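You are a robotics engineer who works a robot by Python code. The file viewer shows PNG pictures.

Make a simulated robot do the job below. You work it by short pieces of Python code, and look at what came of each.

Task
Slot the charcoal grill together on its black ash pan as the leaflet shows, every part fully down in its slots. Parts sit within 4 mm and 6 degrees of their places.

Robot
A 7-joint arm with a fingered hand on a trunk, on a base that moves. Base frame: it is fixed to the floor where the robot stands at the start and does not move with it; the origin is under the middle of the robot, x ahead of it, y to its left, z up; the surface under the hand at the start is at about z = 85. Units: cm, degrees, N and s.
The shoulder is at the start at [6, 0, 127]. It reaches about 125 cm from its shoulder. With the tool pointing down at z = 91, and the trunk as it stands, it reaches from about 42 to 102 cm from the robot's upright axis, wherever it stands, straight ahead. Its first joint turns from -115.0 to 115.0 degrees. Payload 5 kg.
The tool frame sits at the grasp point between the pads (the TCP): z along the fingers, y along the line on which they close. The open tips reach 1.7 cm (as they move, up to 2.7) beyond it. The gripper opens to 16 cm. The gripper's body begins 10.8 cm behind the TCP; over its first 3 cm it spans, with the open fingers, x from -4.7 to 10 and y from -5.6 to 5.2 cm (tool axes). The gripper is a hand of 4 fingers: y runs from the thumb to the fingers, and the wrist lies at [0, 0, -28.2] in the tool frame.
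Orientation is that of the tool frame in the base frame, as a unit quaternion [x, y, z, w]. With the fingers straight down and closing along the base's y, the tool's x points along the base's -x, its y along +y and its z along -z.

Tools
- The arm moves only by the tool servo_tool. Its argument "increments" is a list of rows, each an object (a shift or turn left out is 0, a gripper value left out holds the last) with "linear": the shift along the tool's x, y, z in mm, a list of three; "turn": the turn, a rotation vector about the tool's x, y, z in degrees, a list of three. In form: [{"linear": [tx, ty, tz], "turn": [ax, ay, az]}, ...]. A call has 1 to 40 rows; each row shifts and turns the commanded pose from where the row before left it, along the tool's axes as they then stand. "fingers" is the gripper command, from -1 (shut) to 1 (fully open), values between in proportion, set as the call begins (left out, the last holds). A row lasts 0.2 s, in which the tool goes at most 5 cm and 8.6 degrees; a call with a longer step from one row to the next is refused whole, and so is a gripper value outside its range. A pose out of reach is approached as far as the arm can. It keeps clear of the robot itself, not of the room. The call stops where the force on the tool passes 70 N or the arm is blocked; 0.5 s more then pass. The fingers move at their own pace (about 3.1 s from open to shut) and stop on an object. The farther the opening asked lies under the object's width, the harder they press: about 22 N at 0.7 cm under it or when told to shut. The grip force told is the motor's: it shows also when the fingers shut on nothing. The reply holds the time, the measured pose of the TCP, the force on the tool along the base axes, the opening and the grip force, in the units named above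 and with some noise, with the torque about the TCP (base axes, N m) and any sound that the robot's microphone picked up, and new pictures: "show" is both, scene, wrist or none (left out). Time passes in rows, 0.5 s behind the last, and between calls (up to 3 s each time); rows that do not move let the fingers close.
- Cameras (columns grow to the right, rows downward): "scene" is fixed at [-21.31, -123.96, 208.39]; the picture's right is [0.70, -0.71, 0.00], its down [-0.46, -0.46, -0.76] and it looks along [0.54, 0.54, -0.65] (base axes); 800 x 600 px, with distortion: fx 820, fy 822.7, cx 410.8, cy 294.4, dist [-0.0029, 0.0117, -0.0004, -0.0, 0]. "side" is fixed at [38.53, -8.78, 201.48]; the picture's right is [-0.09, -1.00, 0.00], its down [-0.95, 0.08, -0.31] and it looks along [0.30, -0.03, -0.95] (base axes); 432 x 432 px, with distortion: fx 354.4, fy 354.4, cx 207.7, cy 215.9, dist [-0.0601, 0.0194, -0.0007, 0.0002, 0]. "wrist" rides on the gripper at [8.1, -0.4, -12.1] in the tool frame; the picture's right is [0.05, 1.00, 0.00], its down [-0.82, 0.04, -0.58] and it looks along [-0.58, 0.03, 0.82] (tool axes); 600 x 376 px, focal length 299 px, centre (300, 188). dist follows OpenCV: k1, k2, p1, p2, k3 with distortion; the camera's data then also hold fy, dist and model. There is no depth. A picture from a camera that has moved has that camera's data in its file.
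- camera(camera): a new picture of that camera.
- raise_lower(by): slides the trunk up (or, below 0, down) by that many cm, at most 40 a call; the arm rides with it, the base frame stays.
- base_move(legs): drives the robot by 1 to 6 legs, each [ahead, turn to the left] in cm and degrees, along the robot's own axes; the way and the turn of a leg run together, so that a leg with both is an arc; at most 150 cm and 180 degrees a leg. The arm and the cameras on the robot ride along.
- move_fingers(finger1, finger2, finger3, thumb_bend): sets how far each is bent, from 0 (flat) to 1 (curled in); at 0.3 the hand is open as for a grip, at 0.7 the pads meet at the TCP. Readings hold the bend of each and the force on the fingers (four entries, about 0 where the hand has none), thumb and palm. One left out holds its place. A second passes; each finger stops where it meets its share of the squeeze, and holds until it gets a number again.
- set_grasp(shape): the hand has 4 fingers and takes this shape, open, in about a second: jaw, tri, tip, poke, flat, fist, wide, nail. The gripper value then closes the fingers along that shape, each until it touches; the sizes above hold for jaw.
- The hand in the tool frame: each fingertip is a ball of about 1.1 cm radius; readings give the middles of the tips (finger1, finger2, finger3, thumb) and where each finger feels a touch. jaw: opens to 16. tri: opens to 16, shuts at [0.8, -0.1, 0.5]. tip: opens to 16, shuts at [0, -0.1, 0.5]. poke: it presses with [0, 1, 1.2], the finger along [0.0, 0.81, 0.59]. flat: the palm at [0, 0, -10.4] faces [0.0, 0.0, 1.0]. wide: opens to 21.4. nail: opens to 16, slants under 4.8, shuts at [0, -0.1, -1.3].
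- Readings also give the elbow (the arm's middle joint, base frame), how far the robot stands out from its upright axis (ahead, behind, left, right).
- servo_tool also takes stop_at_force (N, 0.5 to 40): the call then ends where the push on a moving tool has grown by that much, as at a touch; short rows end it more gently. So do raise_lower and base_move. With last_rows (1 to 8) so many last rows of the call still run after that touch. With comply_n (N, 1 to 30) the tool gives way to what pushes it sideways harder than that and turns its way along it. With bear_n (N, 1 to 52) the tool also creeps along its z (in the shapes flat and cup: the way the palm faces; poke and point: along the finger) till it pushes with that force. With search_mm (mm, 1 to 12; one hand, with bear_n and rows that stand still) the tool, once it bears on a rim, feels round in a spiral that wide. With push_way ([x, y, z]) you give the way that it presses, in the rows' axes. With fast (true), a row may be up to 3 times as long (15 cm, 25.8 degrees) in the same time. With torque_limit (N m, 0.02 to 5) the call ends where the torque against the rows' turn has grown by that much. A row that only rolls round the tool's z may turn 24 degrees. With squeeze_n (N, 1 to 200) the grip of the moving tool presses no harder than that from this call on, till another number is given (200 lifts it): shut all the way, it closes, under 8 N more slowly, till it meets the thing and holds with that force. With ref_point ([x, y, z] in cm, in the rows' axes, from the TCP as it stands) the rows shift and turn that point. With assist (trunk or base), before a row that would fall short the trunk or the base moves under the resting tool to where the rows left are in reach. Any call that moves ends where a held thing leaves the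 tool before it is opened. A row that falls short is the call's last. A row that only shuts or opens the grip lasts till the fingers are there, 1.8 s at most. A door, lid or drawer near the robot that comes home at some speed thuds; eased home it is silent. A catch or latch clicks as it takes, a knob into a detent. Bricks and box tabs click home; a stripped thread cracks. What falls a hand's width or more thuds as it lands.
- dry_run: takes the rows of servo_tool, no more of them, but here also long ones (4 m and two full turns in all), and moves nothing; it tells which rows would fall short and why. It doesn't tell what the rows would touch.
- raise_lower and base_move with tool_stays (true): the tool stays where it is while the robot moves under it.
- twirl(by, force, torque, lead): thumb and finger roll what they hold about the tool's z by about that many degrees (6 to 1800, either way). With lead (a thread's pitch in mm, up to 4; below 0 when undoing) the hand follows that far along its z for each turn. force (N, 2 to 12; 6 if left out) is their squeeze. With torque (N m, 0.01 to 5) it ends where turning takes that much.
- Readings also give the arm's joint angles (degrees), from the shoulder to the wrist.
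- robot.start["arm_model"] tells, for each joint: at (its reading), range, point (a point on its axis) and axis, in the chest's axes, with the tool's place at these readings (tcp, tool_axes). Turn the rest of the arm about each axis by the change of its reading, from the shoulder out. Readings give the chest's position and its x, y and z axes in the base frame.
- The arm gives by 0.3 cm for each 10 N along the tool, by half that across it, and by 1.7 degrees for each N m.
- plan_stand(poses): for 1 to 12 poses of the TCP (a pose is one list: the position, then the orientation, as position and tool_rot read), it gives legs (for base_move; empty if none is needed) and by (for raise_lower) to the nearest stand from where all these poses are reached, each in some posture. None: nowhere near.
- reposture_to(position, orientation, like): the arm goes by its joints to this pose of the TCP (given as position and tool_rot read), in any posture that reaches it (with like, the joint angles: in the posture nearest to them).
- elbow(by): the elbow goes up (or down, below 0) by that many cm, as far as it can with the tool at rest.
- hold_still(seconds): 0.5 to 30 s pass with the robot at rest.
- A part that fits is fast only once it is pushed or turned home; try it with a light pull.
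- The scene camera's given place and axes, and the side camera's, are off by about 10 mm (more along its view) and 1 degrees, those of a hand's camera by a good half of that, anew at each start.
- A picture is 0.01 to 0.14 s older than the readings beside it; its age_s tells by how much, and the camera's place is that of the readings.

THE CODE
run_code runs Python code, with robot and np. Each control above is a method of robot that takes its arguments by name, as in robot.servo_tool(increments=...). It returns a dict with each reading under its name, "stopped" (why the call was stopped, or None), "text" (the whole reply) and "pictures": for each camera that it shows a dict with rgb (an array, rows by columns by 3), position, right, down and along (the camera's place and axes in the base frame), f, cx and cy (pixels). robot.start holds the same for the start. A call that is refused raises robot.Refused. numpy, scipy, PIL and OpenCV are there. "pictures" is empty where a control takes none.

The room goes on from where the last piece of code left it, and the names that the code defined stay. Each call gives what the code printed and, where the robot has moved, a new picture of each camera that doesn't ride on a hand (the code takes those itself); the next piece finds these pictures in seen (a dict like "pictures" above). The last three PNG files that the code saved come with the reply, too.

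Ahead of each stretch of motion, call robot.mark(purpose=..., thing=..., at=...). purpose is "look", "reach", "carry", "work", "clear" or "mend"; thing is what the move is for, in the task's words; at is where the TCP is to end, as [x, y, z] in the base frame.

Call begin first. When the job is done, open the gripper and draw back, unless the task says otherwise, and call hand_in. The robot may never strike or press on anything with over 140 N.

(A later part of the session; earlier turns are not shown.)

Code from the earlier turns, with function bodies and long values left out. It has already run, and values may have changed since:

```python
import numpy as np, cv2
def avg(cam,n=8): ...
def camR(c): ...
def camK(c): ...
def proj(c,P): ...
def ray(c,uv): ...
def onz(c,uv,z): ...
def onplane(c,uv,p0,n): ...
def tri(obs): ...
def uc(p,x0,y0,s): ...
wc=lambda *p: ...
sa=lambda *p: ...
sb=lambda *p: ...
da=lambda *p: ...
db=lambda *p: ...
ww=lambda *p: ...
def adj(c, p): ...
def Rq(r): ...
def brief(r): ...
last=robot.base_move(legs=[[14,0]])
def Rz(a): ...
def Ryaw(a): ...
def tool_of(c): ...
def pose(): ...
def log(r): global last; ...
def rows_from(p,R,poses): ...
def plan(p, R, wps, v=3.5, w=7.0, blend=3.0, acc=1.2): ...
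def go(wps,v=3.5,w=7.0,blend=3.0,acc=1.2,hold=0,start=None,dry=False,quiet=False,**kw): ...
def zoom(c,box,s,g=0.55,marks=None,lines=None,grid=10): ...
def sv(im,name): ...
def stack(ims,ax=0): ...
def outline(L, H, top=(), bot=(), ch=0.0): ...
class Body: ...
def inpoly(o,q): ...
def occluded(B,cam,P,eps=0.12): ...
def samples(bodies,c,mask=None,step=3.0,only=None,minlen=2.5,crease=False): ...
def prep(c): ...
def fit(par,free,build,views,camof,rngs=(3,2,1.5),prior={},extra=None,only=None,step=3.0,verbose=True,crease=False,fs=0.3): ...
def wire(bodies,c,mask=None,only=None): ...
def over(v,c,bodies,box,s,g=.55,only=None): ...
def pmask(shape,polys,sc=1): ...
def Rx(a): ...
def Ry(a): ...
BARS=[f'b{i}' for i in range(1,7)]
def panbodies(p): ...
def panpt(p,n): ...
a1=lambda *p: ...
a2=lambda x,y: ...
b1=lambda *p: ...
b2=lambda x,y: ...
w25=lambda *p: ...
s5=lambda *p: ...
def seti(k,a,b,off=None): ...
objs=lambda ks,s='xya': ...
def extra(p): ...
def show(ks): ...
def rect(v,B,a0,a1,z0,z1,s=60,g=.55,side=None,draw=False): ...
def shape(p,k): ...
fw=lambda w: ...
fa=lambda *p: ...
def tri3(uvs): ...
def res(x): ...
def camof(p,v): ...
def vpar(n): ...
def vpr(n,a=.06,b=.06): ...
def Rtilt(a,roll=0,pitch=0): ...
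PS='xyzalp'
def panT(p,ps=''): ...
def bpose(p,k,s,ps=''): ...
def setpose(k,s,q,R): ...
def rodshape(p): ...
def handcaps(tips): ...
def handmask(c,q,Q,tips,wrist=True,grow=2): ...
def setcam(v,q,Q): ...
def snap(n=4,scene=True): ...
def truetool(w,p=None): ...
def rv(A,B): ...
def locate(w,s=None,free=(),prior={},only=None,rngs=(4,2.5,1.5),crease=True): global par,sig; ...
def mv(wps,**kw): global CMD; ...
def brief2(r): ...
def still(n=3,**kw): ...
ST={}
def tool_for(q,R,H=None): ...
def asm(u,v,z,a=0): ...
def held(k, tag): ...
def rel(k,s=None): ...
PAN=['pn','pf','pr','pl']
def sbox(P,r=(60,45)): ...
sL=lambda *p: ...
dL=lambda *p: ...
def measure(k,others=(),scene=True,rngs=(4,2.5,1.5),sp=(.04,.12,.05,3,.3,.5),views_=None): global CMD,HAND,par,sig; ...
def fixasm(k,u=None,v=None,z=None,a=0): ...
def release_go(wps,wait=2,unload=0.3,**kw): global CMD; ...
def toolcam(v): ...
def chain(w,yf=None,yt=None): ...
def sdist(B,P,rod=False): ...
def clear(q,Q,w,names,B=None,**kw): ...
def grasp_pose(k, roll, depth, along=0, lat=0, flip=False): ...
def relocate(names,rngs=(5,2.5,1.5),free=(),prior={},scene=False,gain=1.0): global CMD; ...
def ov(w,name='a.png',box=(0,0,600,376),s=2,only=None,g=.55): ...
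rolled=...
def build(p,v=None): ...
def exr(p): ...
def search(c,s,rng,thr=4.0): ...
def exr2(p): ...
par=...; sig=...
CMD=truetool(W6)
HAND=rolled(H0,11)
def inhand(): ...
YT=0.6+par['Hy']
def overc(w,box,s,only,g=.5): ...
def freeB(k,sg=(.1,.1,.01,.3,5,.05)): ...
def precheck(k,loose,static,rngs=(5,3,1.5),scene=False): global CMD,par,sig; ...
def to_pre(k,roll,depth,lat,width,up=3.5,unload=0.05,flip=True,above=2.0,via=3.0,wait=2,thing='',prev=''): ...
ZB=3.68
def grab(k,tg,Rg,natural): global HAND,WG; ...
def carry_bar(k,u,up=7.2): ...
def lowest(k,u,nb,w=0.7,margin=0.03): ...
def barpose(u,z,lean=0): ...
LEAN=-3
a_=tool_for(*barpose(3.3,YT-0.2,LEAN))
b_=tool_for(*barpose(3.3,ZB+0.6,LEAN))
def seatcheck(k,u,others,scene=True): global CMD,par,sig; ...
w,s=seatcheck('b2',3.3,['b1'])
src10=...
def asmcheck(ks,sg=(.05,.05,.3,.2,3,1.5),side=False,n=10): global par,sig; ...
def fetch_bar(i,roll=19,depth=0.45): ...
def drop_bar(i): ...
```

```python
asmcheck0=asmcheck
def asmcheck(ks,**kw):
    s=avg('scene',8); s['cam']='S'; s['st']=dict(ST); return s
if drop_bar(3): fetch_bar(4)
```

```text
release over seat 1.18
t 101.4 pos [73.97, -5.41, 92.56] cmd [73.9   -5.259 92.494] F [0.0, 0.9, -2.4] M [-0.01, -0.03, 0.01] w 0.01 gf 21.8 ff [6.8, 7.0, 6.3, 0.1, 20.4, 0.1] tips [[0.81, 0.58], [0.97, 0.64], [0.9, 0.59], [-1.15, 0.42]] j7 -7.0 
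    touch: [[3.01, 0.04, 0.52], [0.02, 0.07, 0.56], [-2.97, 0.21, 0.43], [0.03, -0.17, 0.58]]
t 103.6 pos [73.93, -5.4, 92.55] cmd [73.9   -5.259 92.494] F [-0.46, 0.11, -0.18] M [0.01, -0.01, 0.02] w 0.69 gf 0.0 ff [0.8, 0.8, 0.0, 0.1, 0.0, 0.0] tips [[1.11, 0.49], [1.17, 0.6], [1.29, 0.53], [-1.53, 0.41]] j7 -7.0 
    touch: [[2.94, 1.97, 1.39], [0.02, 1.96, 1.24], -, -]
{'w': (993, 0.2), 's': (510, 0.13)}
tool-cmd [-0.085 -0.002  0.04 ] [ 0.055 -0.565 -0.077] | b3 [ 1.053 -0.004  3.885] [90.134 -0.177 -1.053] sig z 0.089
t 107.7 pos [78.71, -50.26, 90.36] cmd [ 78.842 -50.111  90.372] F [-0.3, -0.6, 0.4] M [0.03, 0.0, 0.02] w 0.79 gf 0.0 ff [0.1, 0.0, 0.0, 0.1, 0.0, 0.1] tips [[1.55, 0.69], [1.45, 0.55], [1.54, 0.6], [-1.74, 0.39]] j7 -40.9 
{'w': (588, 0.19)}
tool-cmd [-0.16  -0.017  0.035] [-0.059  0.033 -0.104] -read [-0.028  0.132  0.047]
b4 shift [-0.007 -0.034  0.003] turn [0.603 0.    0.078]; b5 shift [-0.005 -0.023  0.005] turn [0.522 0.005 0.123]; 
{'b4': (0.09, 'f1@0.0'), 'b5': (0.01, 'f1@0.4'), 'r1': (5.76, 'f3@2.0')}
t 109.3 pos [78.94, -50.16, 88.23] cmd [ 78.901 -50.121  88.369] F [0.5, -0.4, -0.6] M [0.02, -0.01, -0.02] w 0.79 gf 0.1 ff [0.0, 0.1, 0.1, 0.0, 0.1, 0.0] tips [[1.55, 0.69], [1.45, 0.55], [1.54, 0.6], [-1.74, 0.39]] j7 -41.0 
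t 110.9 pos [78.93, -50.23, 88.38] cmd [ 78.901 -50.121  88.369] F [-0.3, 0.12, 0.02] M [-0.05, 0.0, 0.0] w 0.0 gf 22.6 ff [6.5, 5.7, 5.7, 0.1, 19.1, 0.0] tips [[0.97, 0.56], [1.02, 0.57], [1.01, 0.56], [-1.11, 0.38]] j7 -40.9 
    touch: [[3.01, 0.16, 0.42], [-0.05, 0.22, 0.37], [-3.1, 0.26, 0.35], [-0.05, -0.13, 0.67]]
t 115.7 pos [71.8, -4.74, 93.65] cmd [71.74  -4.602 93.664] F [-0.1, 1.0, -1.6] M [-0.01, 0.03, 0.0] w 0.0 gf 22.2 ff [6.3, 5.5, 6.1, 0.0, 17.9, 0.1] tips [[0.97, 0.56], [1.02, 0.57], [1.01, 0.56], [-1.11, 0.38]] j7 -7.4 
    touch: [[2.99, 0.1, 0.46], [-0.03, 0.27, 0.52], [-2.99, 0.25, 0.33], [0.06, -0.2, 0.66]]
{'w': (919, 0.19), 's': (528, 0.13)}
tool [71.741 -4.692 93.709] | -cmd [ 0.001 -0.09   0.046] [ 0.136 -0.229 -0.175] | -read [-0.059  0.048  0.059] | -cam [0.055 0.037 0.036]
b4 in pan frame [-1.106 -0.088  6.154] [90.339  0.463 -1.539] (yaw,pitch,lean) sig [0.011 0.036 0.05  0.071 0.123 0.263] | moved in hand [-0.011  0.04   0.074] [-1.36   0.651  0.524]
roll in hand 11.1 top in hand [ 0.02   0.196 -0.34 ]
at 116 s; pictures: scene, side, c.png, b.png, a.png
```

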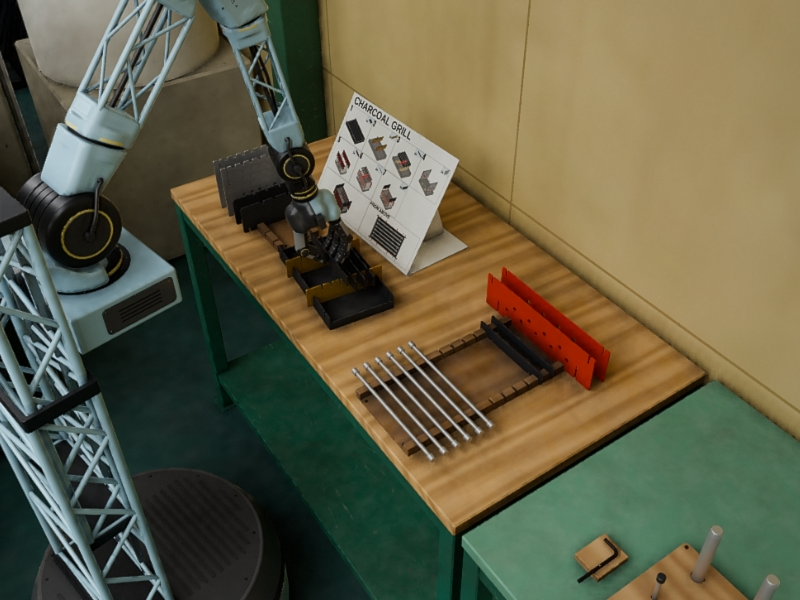

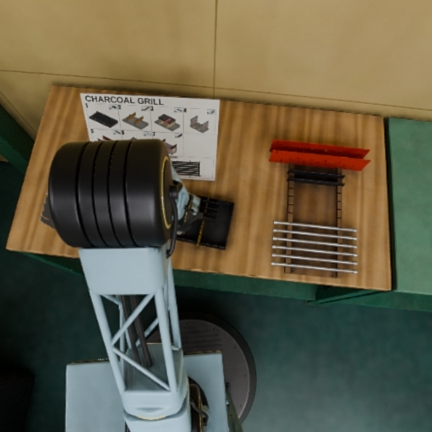

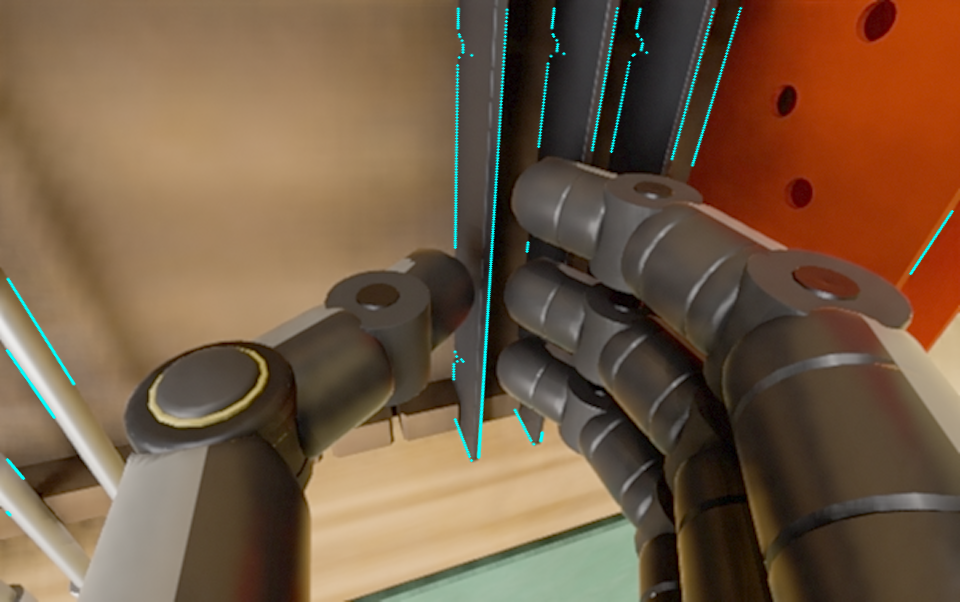

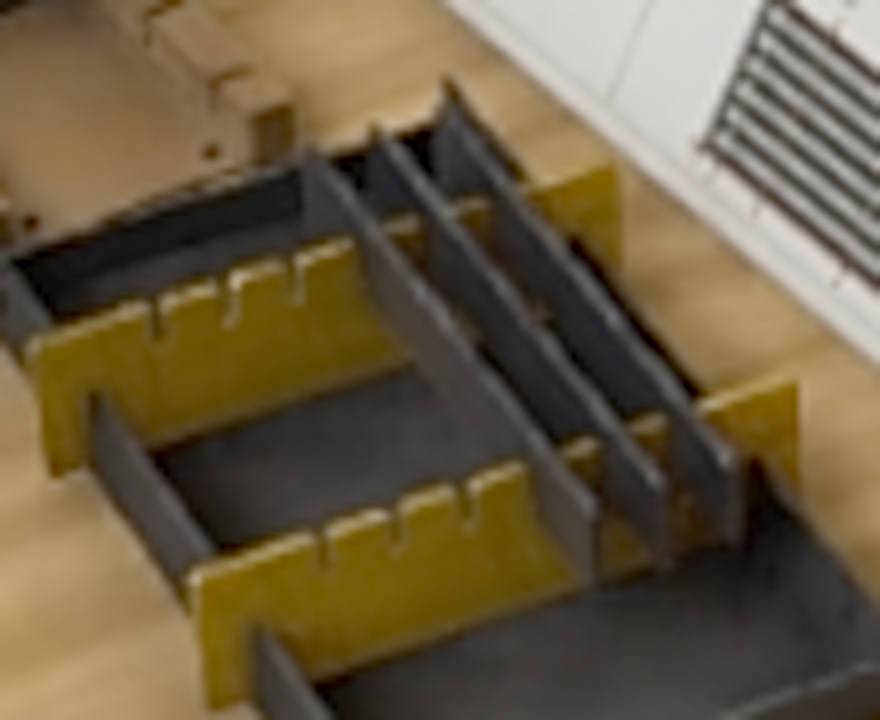

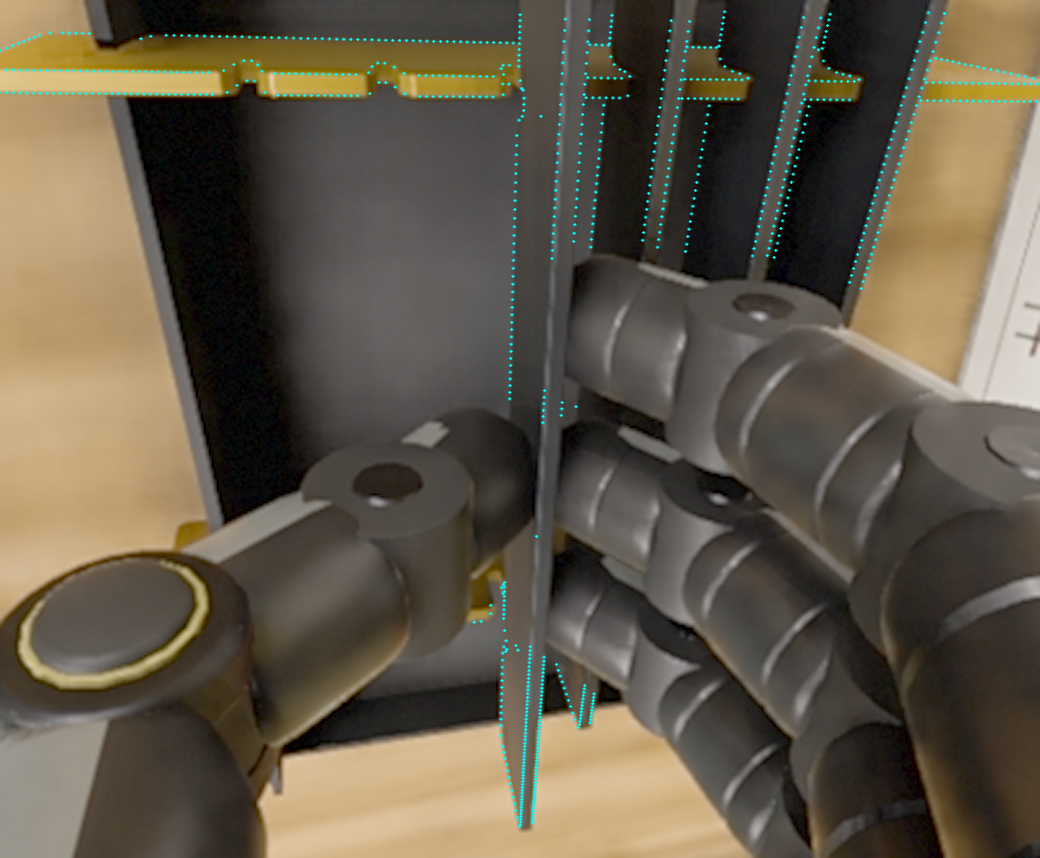

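```python
if drop_bar(4): fetch_bar(5)
for roll in(19,22,25):
    tg,Rg=grasp_pose('b6',roll,.5,lat=-.1,flip=True); print(roll,clear(tg,Rg,.85,['b6','r1']),[clear(tg+[0,0,h],Rg,.85,['r1'])['r1'][0] for h in(1,2,4,6)])
```

```text
release over seat 1.14
t 117.1 pos [71.81, -4.62, 92.46] cmd [71.731 -4.617 92.37 ] F [0.6, 0.3, -0.9] M [-0.03, 0.05, -0.01] w 0.0 gf 21.8 ff [6.5, 5.5, 6.0, 0.0, 18.3, 0.0] tips [[0.97, 0.56], [1.02, 0.57], [1.01, 0.56], [-1.11, 0.38]] j7 -7.3 
    touch: [[3.01, 0.05, 0.53], [-0.02, 0.2, 0.53], [-3.07, 0.15, 0.41], [0.02, -0.17, 0.46]]
t 118.8 pos [71.76, -4.6, 92.46] cmd [71.731 -4.617 92.37 ] F [-0.83, 0.31, -0.27] M [-0.01, 0.02, 0.01] w 0.68 gf 0.1 ff [0.0, 0.6, 0.8, 0.1, 0.1, 0.0] tips [[1.28, 0.64], [1.29, 0.64], [1.42, 0.63], [-1.38, 0.38]] j7 -7.3 
    touch: [-, [-0.03, 2.12, 1.22], [-2.99, 2.02, 1.19], -]
{'w': (955, 0.17), 's': (531, 0.13)}
tool-cmd [0.013 0.036 0.04 ] [-0.109  0.176  0.301] | b4 [-1.11   0.017  3.906] [90.089 -0.424 -0.317] sig z 0.089
t 123.3 pos [81.96, -50.63, 90.24] cmd [ 81.822 -50.652  90.372] F [0.3, 0.7, 0.0] M [0.0, 0.03, 0.0] w 0.78 gf 0.1 ff [0.1, 0.0, 0.0, 0.0, 0.0, 0.0] tips [[1.53, 0.59], [1.51, 0.63], [1.45, 0.74], [-1.72, 0.44]] j7 -37.0 
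{'w': (506, 0.18)}
tool-cmd [ 0.053  0.093 -0.031] [-0.107  0.136  0.133] -read [-0.084  0.071  0.1  ]
b5 shift [-0.005  0.013 -0.003] turn [ 0.721  0.009 -0.123]; b6 shift [-0.021  0.048  0.007] turn [ 0.436  0.016 -0.078]; 
{'b5': (0.09, 'f1@0.0'), 'b6': (-0.0, 'f1@0.4'), 'r1': (2.82, 'f1@2.0')}
t 124.8 pos [81.87, -50.69, 88.28] cmd [ 81.796 -50.646  88.363] F [0.3, -0.2, 0.2] M [0.01, 0.0, 0.02] w 0.78 gf 0.2 ff [0.0, 0.0, 0.1, 0.1, 0.1, 0.0] tips [[1.53, 0.59], [1.51, 0.63], [1.45, 0.74], [-1.72, 0.44]] j7 -36.9 
t 125.7 pos [81.87, -50.68, 88.25] cmd [ 81.796 -50.646  88.363] F [-0.09, -0.04, 0.61] M [-0.02, 0.06, 0.02] w 0.0 gf 22.1 ff [3.3, 3.6, 4.0, 0.0, 10.9, 0.0] tips [[0.96, 0.55], [1.07, 0.55], [0.92, 0.75], [-1.23, 0.43]] j7 -36.8 
    touch: [[2.93, 0.18, 0.4], [-0.02, 0.17, 0.42], [-2.98, 0.17, 0.38], [0.02, -0.23, 0.71]]
t 129.8 pos [69.6, -4.02, 93.76] cmd [69.632 -3.979 93.675] F [0.1, 0.0, -0.7] M [-0.03, 0.04, 0.01] w 0.0 gf 22.1 ff [6.1, 6.0, 6.3, 0.0, 18.6, 0.0] tips [[0.96, 0.55], [1.07, 0.55], [0.98, 0.61], [-1.14, 0.46]] j7 -4.7 
    touch: [[2.98, 0.16, 0.38], [-0.03, 0.2, 0.34], [-3.06, 0.14, 0.48], [-0.1, -0.08, 0.5]]
{'w': (906, 0.19), 's': (546, 0.13)}
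tool [69.739 -3.999 93.721] | -cmd [ 0.107 -0.02   0.046] [0.068 0.194 0.199] | -read [ 0.139  0.021 -0.039] | -cam [ 0.1   -0.081 -0.101]
b5 in pan frame [-3.187 -0.009  6.104] [90.166  0.185 -1.694] (yaw,pitch,lean) sig [0.014 0.042 0.05  0.076 0.135 0.273] | moved in hand [-0.022 -0.014  0.024] [-1.9    0.195 -0.03 ]
roll in hand 10.6 top in hand [-0.008  0.209 -0.276]
19 {'b6': (0.12, 'f1@0.0'), 'r1': (-0.17, 'f1@1.9')} [-0.11, -0.05, 0.08, 1.01]
22 {'b6': (0.1, 'f3@0.0'), 'r1': (0.18, 'f2@1.9')} [0.18, 0.19, 0.24, 1.1]
25 {'b6': (0.07, 'f3@0.0'), 'r1': (0.35, 'f1@1.0')} [0.35, 0.35, 0.41, 1.19]
at 130 s; pictures: scene, side, c.png, b.png, a.png
```

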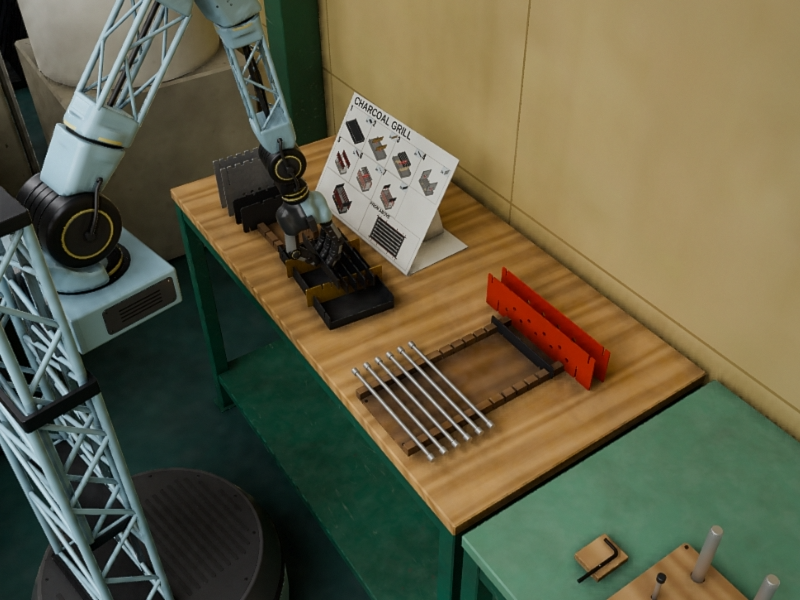

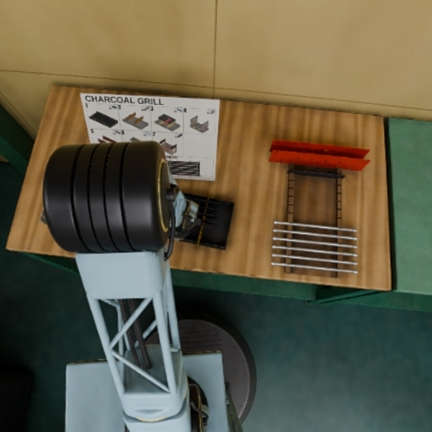

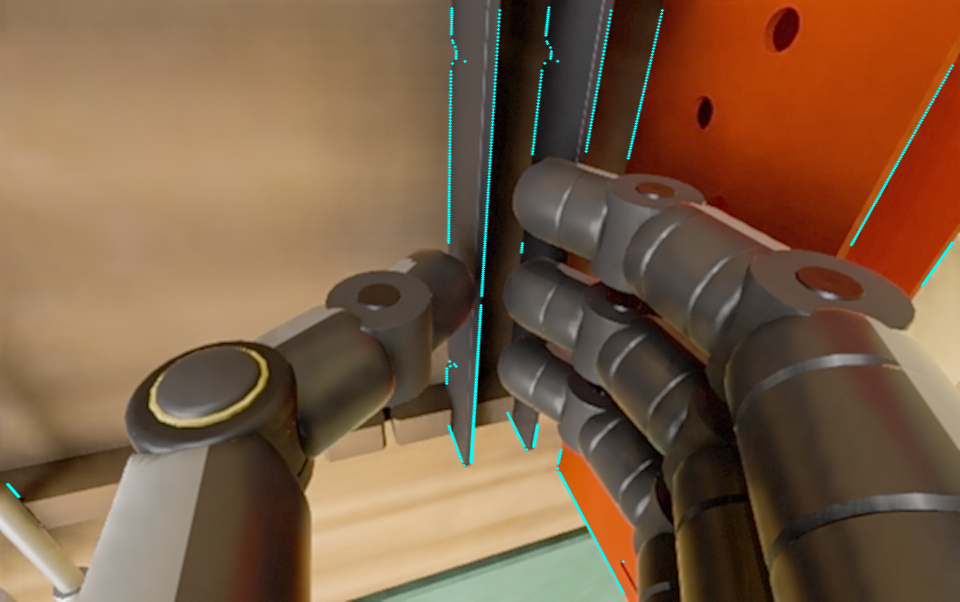

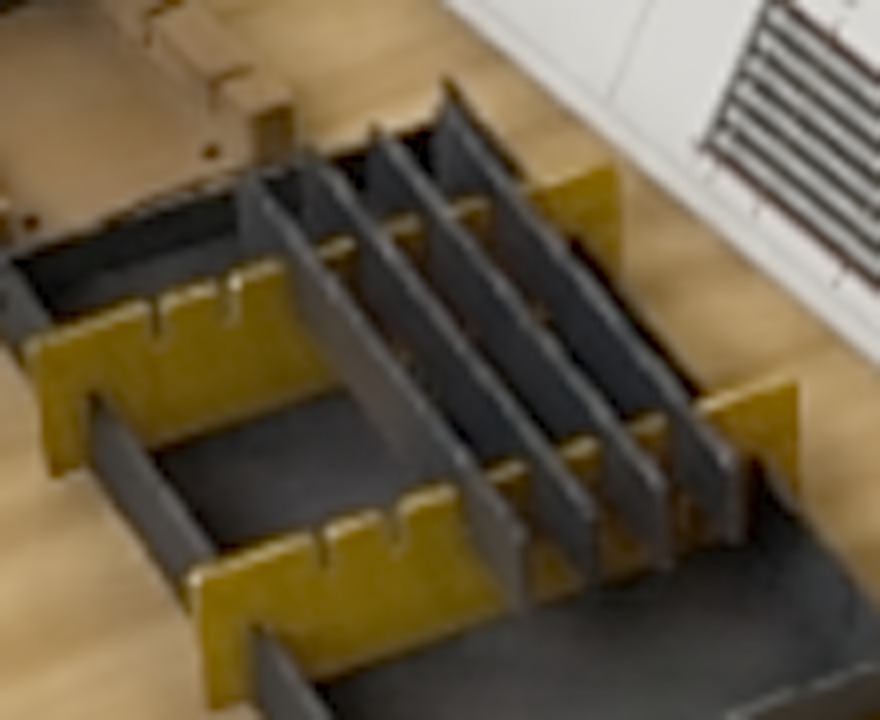

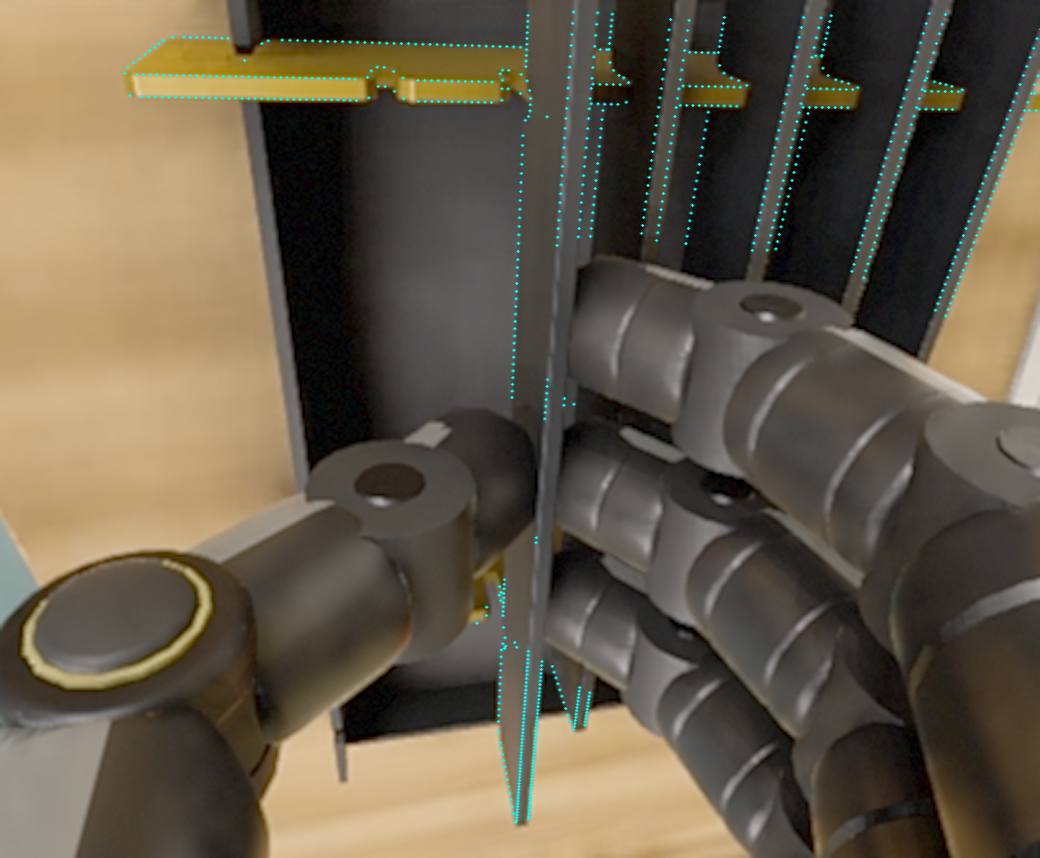

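```python
src11=r'''
def fetch_bar6(i=6,roll=24,depth=0.42):
    k=f'b{i}'; loose=[k]; static=['o6','o5','r1','r2']
    tg,Rg=grasp_pose(k,roll,depth,lat=-.1,flip=True)
    robot.mark(purpose='reach',thing='black bar',at=list(map(float,tg)))
    r=release_go([(CMD[0]+[-.1,0,4.0],CMD[1]),(tg+[-3.5,0.5,7.0],Rg),(tg+[-0.3,0.05,2.3],Rg)],fingers=fw(.85),unload=0.0,wait=0,v=4,blend=2,acc=.8)
    w=precheck(k,loose,static); ov(w,'c.png',s=1.6,only=loose+static)
    s=asmcheck([]); sv(zoom(s,sbox(asm(0,0,5)[0],(55,45)),8),'b.png')
    tg,Rg=grasp_pose(k,roll,depth,lat=-.1,flip=True); cl=clear(tg,Rg,.85,loose+['r1']); print(cl)
    if min(v[0] for v in cl.values())<0: print('TOO TIGHT'); return
    global HAND
    r=mv([(tg+[0,0,1.4],Rg),(tg,Rg)],v=.45,acc=.3,blend=.3,stop_at_force=3)
    if r['stopped']: return
    r=still(1,fingers=-1)
    q0,R0=bpose(par,k,'B'); HAND=rolled((CMD[1].T@(q0-CMD[0]),CMD[1].T@R0),12)
    u=-5.5; hov=tool_for(*asm(u,0,YT+0.45,90))
    robot.mark(purpose='carry',thing='black bar',at=list(map(float,hov[0]-[0,0,1.4])))
    r=mv([(CMD[0]+[-.15,0,2.5],CMD[1]),(CMD[0]+[-3,1.5,7.2],CMD[1]),(hov[0]+[0,-1,2.2],hov[1]),hov],v=4.0,blend=2,acc=.7)
    w,s=measure(k,['y1','y2']+BARS[:5],sp=(.05,.15,.08,4,.4,.6),rngs=(6,4,2.5,1.5)); print('roll in hand',inhand(),'top in hand',HAND[0]+HAND[1]@[0,0,par['Hb']])
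    sv(overc(w,(100,0,500,330),2.6,BARS+['y1','y2']),'a.png')
'''
exec(src11)
if drop_bar(5): fetch_bar6()
```

```text
release over seat 1.04
t 131.4 pos [69.48, -4.05, 92.5] cmd [69.6   -3.956 92.332] F [0.6, -0.1, -1.4] M [-0.04, 0.02, 0.02] w 0.0 gf 22.6 ff [5.9, 6.3, 6.8, 0.1, 18.8, 0.0] tips [[0.96, 0.55], [1.07, 0.55], [0.98, 0.61], [-1.14, 0.46]] j7 -4.3 
    touch: [[2.97, 0.18, 0.4], [-0.04, 0.17, 0.51], [-2.98, 0.17, 0.43], [0.04, -0.16, 0.52]]
t 132.9 pos [69.47, -4.04, 92.51] cmd [69.6   -3.956 92.332] F [0.23, -0.06, -0.58] M [-0.04, -0.03, 0.0] w 0.61 gf 0.1 ff [0.2, 0.2, 0.2, 0.0, 0.0, 0.0] tips [[1.23, 0.53], [1.31, 0.62], [1.24, 0.58], [-1.39, 0.42]] j7 -4.3 
{'w': (1003, 0.18), 's': (543, 0.14)}
tool-cmd [-0.068 -0.123  0.119] [ 0.183 -0.117 -0.281] | b5 [-3.275 -0.049  4.277] [89.965  0.153 -2.499] sig z 0.081
at 133 s; pictures: scene, side, d.png
```

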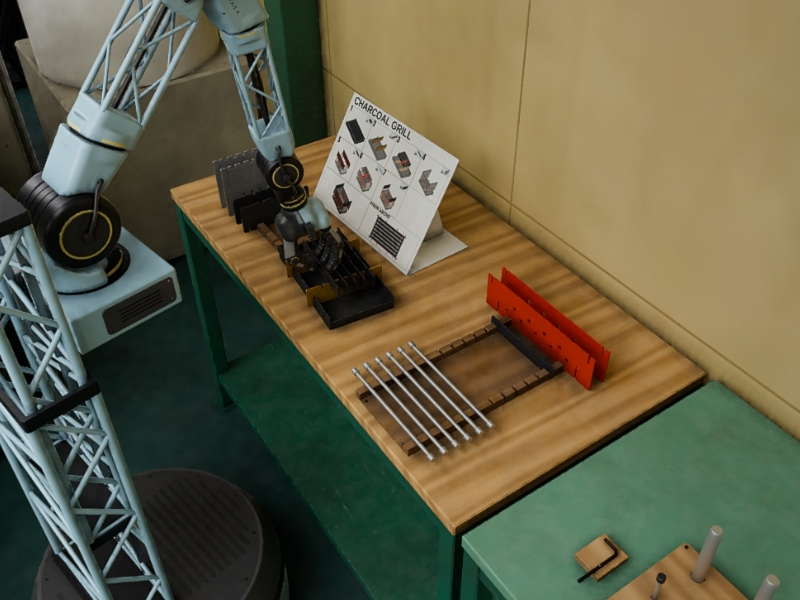

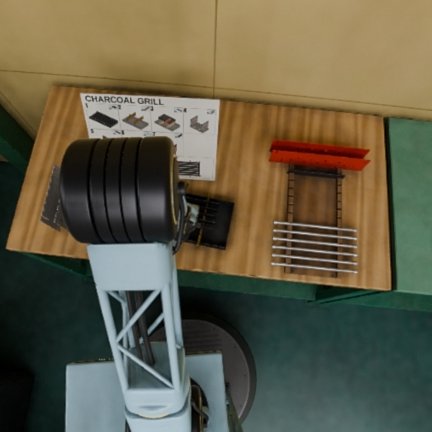

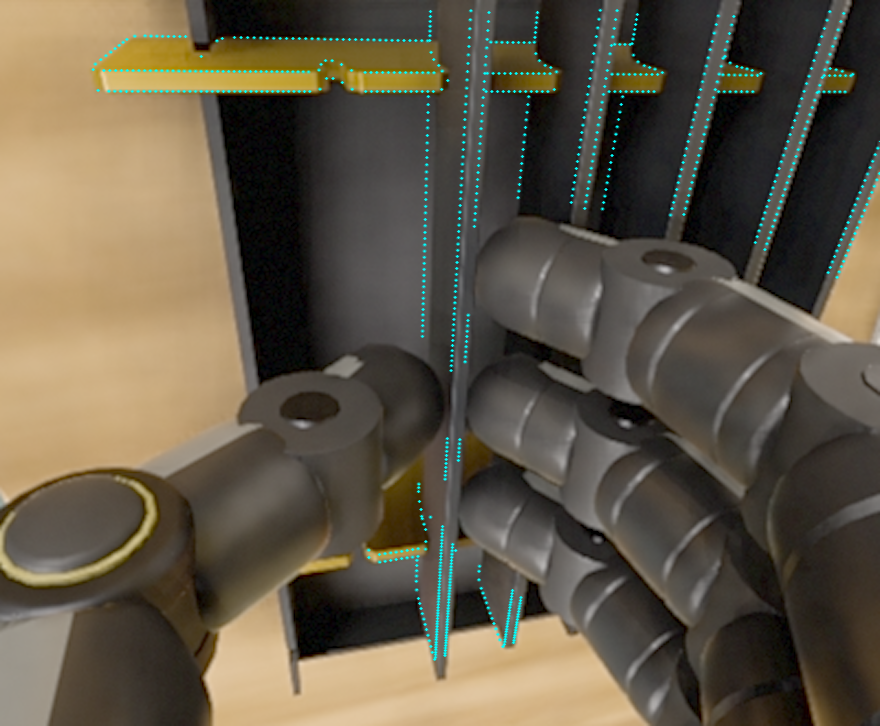

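```python
def refitA(k,init,others,sg=(.1,.2,.3,.5,3,2),rngs=(4,2.5,1.5)):
    global par,sig
    ST[k]='A'; fr=setpose(k,'A',*init); w,s=snap(8); vp=vpar(w['id']); vs={'w':w,'s':s}; s['rs']=.6
    for v in vs.values(): v['only']=PAN+['y1','y2','F',k]+others
    par,sig,SS=fit(par,vp+fr,build,vs,camof,rngs,{**vpr(w['id'],.09,.12),**{n:(par[n],g) for n,g in zip(fr,sg)}},None,None,crease=True)
    print(k,*rel(k),np.array([sig[n] for n in fr])); return w,s
w,s=refitA('b5',([-3.3,0,4.45],Rz(90)@Rx(-2)),BARS[:4])
sv(stack([overc(w,(265,0,385,110),7,BARS[:5]+['y1','y2']),overc(w,(255,215,345,325),7,BARS[:5]+['y1','y2'])],1),'a.png')
sv(stack([zoom(s,sbox(asm(-1,0,5)[0],(45,45)),8,.45),over(s,camof(par,s),build(par,s),sbox(asm(-1,0,5)[0],(45,45)),8,.45)],1),'b.png')
```

```text
{'w': (991, 0.17), 's': (545, 0.14)}
b5 [-3.294 -0.054  4.356] [90.052 -0.131 -2.568] [0.022 0.063 0.091 0.132 0.158 0.458]
at 133 s; pictures: a.png, b.png
```

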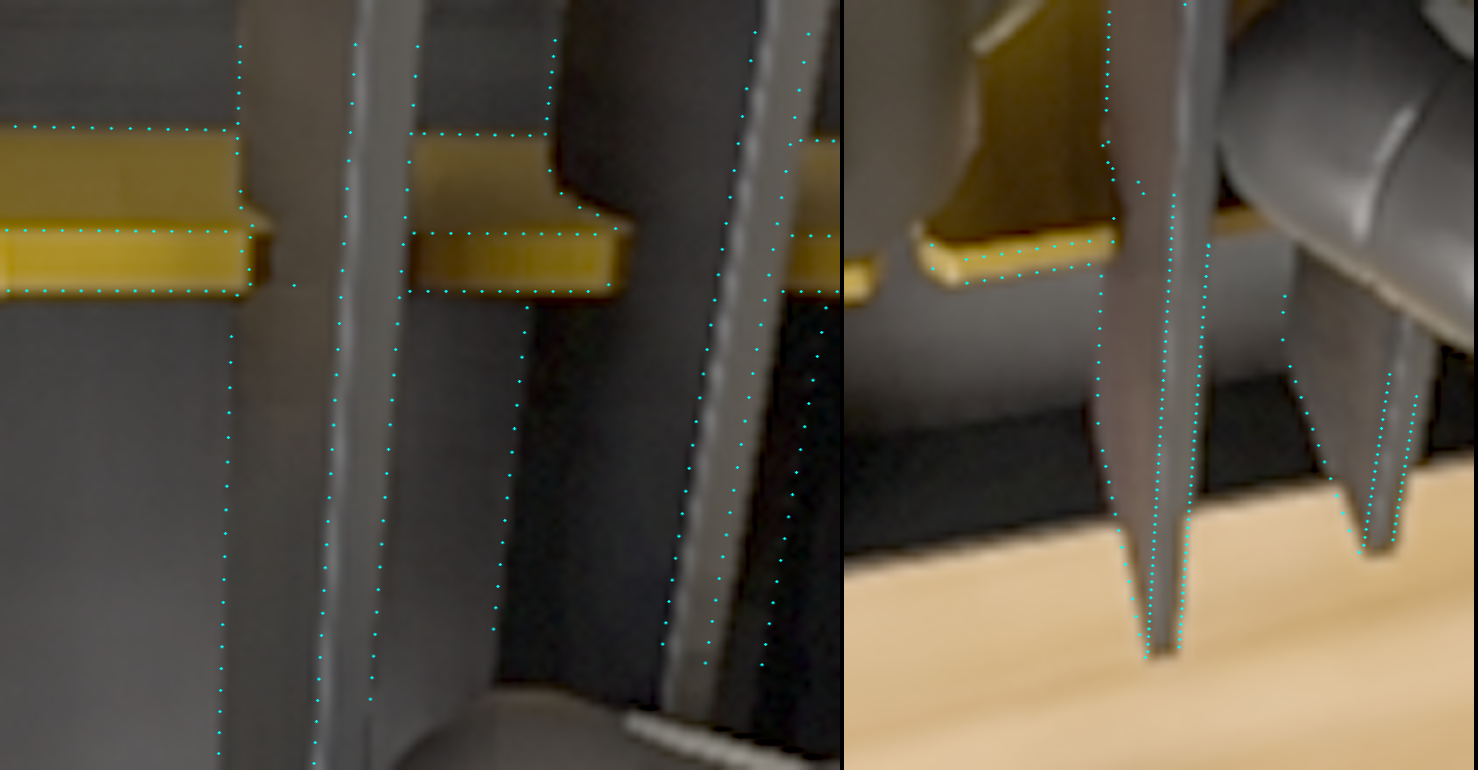

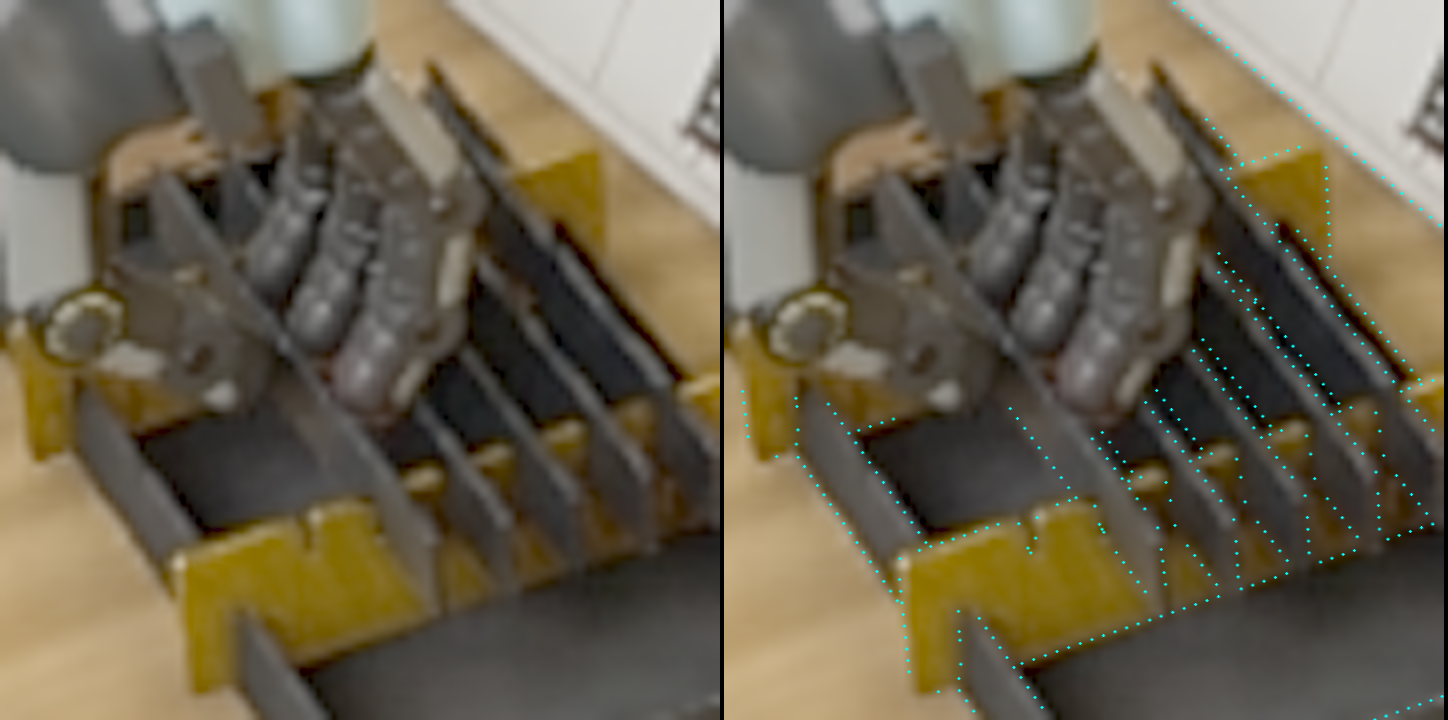

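```python
CMD=truetool(w)
r=mv([(CMD[0]+[0.1,0,1.3],CMD[1])],v=.7,acc=.5,fingers=fw(.85))
w,s=refitA('b5',([-3.3,0,3.95],Rz(90)@Rx(-1)),BARS[:4],rngs=(6,3,1.5))
sv(stack([overc(w,(255,0,385,110),6,BARS[:5]+['y1','y2']),overc(w,(255,205,345,315),6,BARS[:5]+['y1','y2'])],1),'a.png')
sv(zoom(s,sbox(asm(-1,0,5)[0],(45,45)),8,.45),'b.png')
```

```text
t 133.9 pos [69.64, -4.16, 93.79] cmd [69.632 -4.079 93.752] F [0.3, 0.1, 0.3] M [-0.01, 0.02, -0.03] w 0.92 gf 0.0 ff [0.0, 0.0, 0.1, 0.1, 0.0, 0.0] tips [[1.38, 0.61], [1.47, 0.62], [1.51, 0.61], [-1.65, 0.53]] j7 -4.4 
{'w': (1002, 0.22), 's': (561, 0.14)}
b5 [-3.284 -0.034  4.323] [89.998 -0.032 -0.134] [0.021 0.067 0.097 0.137 0.172 0.53 ]
at 134 s; pictures: scene, side, a.png, b.png
```

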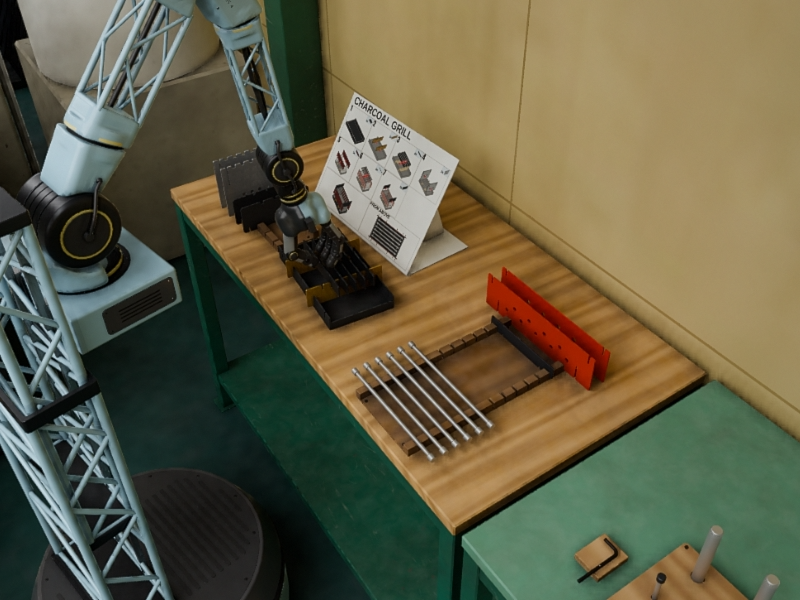

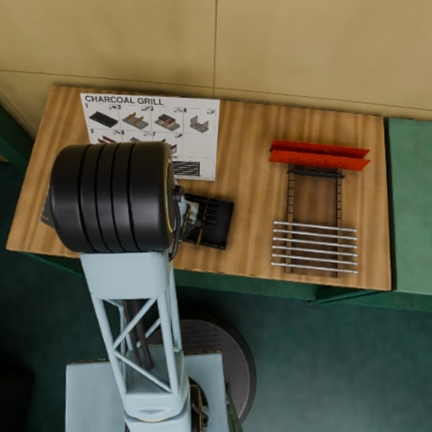

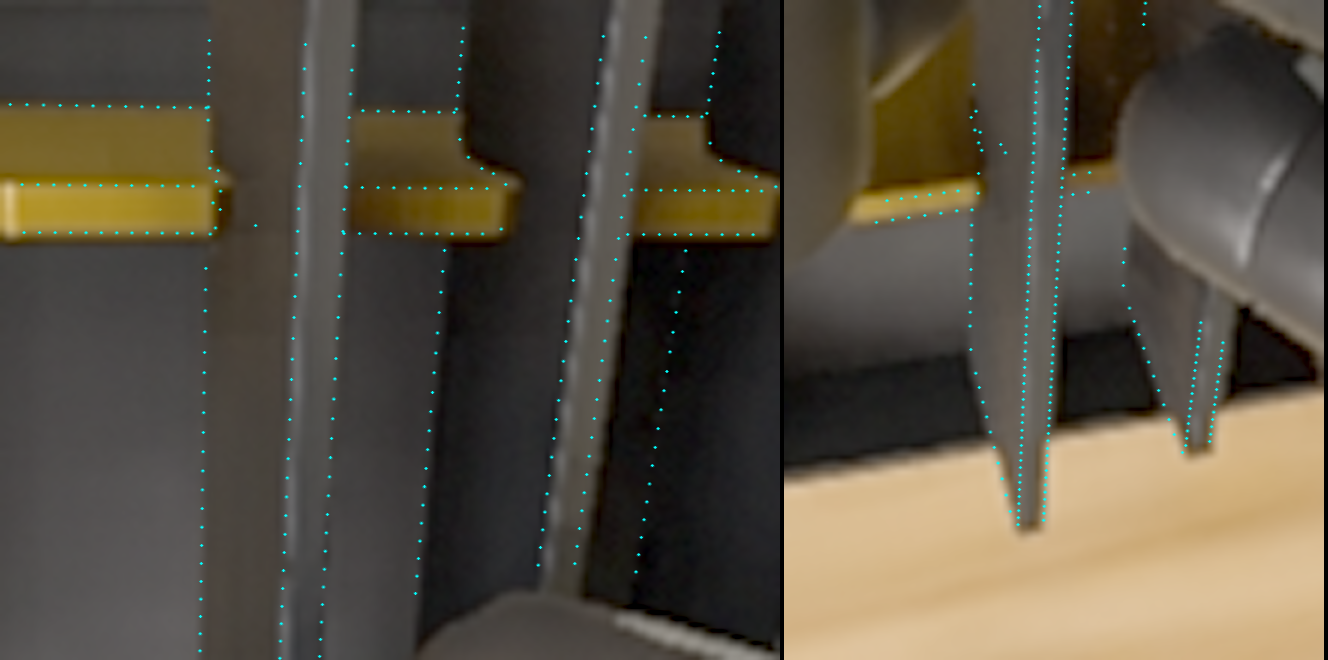

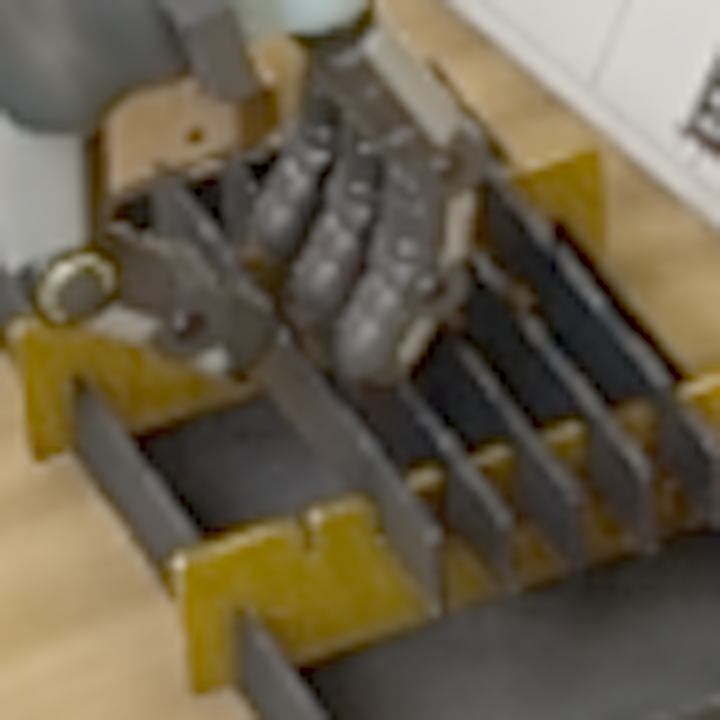

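```python
CMD=truetool(w); Rp=CMD[1]
def over_top(u,v,ztop,Rp,yf=1.5): return asm(u,v,ztop+1.1)[0]-Rp@[0,yf,0.6]
t1=over_top(-3.3,0,4.25+par['Hb']+0.35,Rp); t2=over_top(-3.3,0,ZB+par['Hb']-0.1,Rp)
robot.mark(purpose='work',thing='fifth black bar',at=list(map(float,t2)))
r=mv([(t1,Rp)],v=.8,acc=.5)
r=mv([(t2,Rp)],v=.15,acc=.15,stop_at_force=5)
w,s=refitA('b5',([-3.3,0,4.05],Rz(90)),BARS[:4],rngs=(6,3,1.5)); print('ball bottom over table',(truetool(w)[0]+Rp@[0,1.5,.6])[2]-1.1-par['zt'])
sv(overc(w,(100,0,500,330),2.6,BARS[:5]+['y1','y2']),'a.png')
```

```text
t 134.8 pos [68.26, -3.48, 93.83] cmd [68.319 -3.577 93.86 ] F [-0.1, 0.3, -0.1] M [0.0, 0.01, 0.04] w 0.93 gf 0.1 ff [0.0, 0.1, 0.0, 0.0, 0.0, 0.1] tips [[1.38, 0.61], [1.47, 0.62], [1.51, 0.61], [-1.65, 0.53]] j7 -4.0 
t 136.2 pos [68.3, -3.75, 93.73] cmd [68.366 -3.646 93.798] F [-0.4, 0.4, 3.4] M [-0.1, -0.04, -0.05] w 0.89 gf 0.1 ff [0.0, 1.2, 2.1, 0.1, 0.0, 0.0] tips [[1.38, 0.61], [1.5, 0.72], [1.51, 0.61], [-1.65, 0.53]] j7 -4.0 STOP stopped in row 4: the force on the tool changed by as much as was asked; the commanded pose now lies on the row's line, as far along as the tool got
    touch: [-, [-0.47, 1.34, 1.91], [-3.5, 1.19, 1.85], -]
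{'w': (906, 0.22), 's': (578, 0.14)}
b5 [-3.193  0.116  3.946] [89.488  4.519 -2.562] [0.034 0.117 0.112 0.266 0.292 0.722]
ball bottom over table 7.347391655297443
at 136 s; pictures: scene, side, a.png
```

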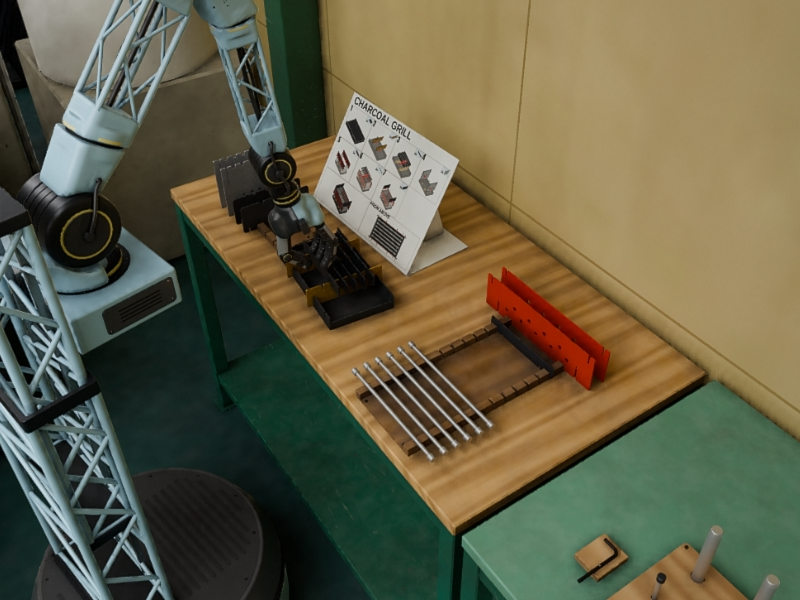

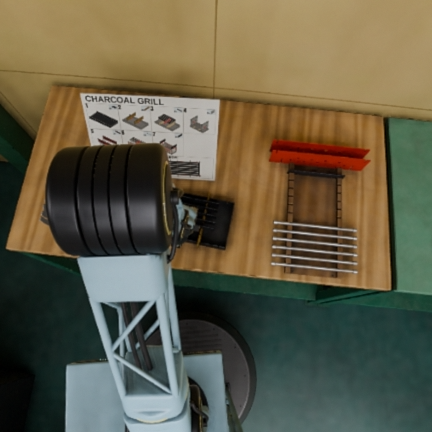

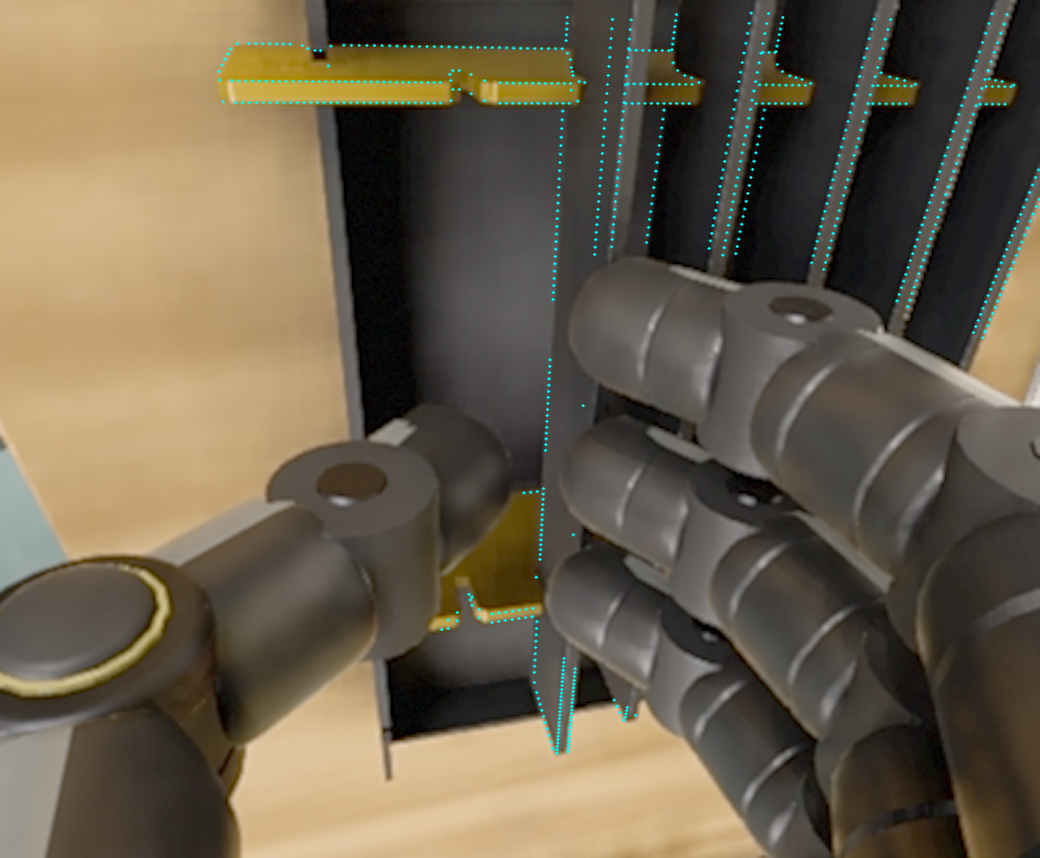

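```python
vv=Rz(par['pa'])@[0,1.,0]
r=mv([(CMD[0]+0.3*vv+[0,0,-0.03],CMD[1])],v=.06,acc=.06,hold=3)
w,s=refitA('b5',([-3.3,0,4.1],Rz(90)),BARS[:4],sg=(.03,.2,.3,.2,1.5,1),rngs=(4,2.5,1.5))
sv(stack([overc(w,(275,0,405,110),6,BARS[:5]+['y1','y2']),overc(w,(275,205,365,315),6,BARS[:5]+['y1','y2'])],1),'a.png')
sv(zoom(s,sbox(asm(-1,0,5)[0],(45,45)),8,.45),'b.png')
```

```text
t 138.2 pos [68.31, -3.34, 93.53] cmd [68.452 -3.358 93.768] F [-0.1, -0.07, 0.75] M [0.0, 0.03, -0.02] w 1.0 gf 0.1 ff [0.0, 0.0, 0.0, 0.1, 0.0, 0.1] tips [[1.38, 0.61], [1.49, 0.53], [1.51, 0.61], [-1.65, 0.53]] j7 -3.8 
{'w': (935, 0.2), 's': (589, 0.15)}
b5 [-3.315 -0.007  3.891] [90.142 -0.312 -0.085] [0.02  0.051 0.068 0.117 0.209 0.323]
at 138 s; pictures: scene, side, a.png, b.png
```

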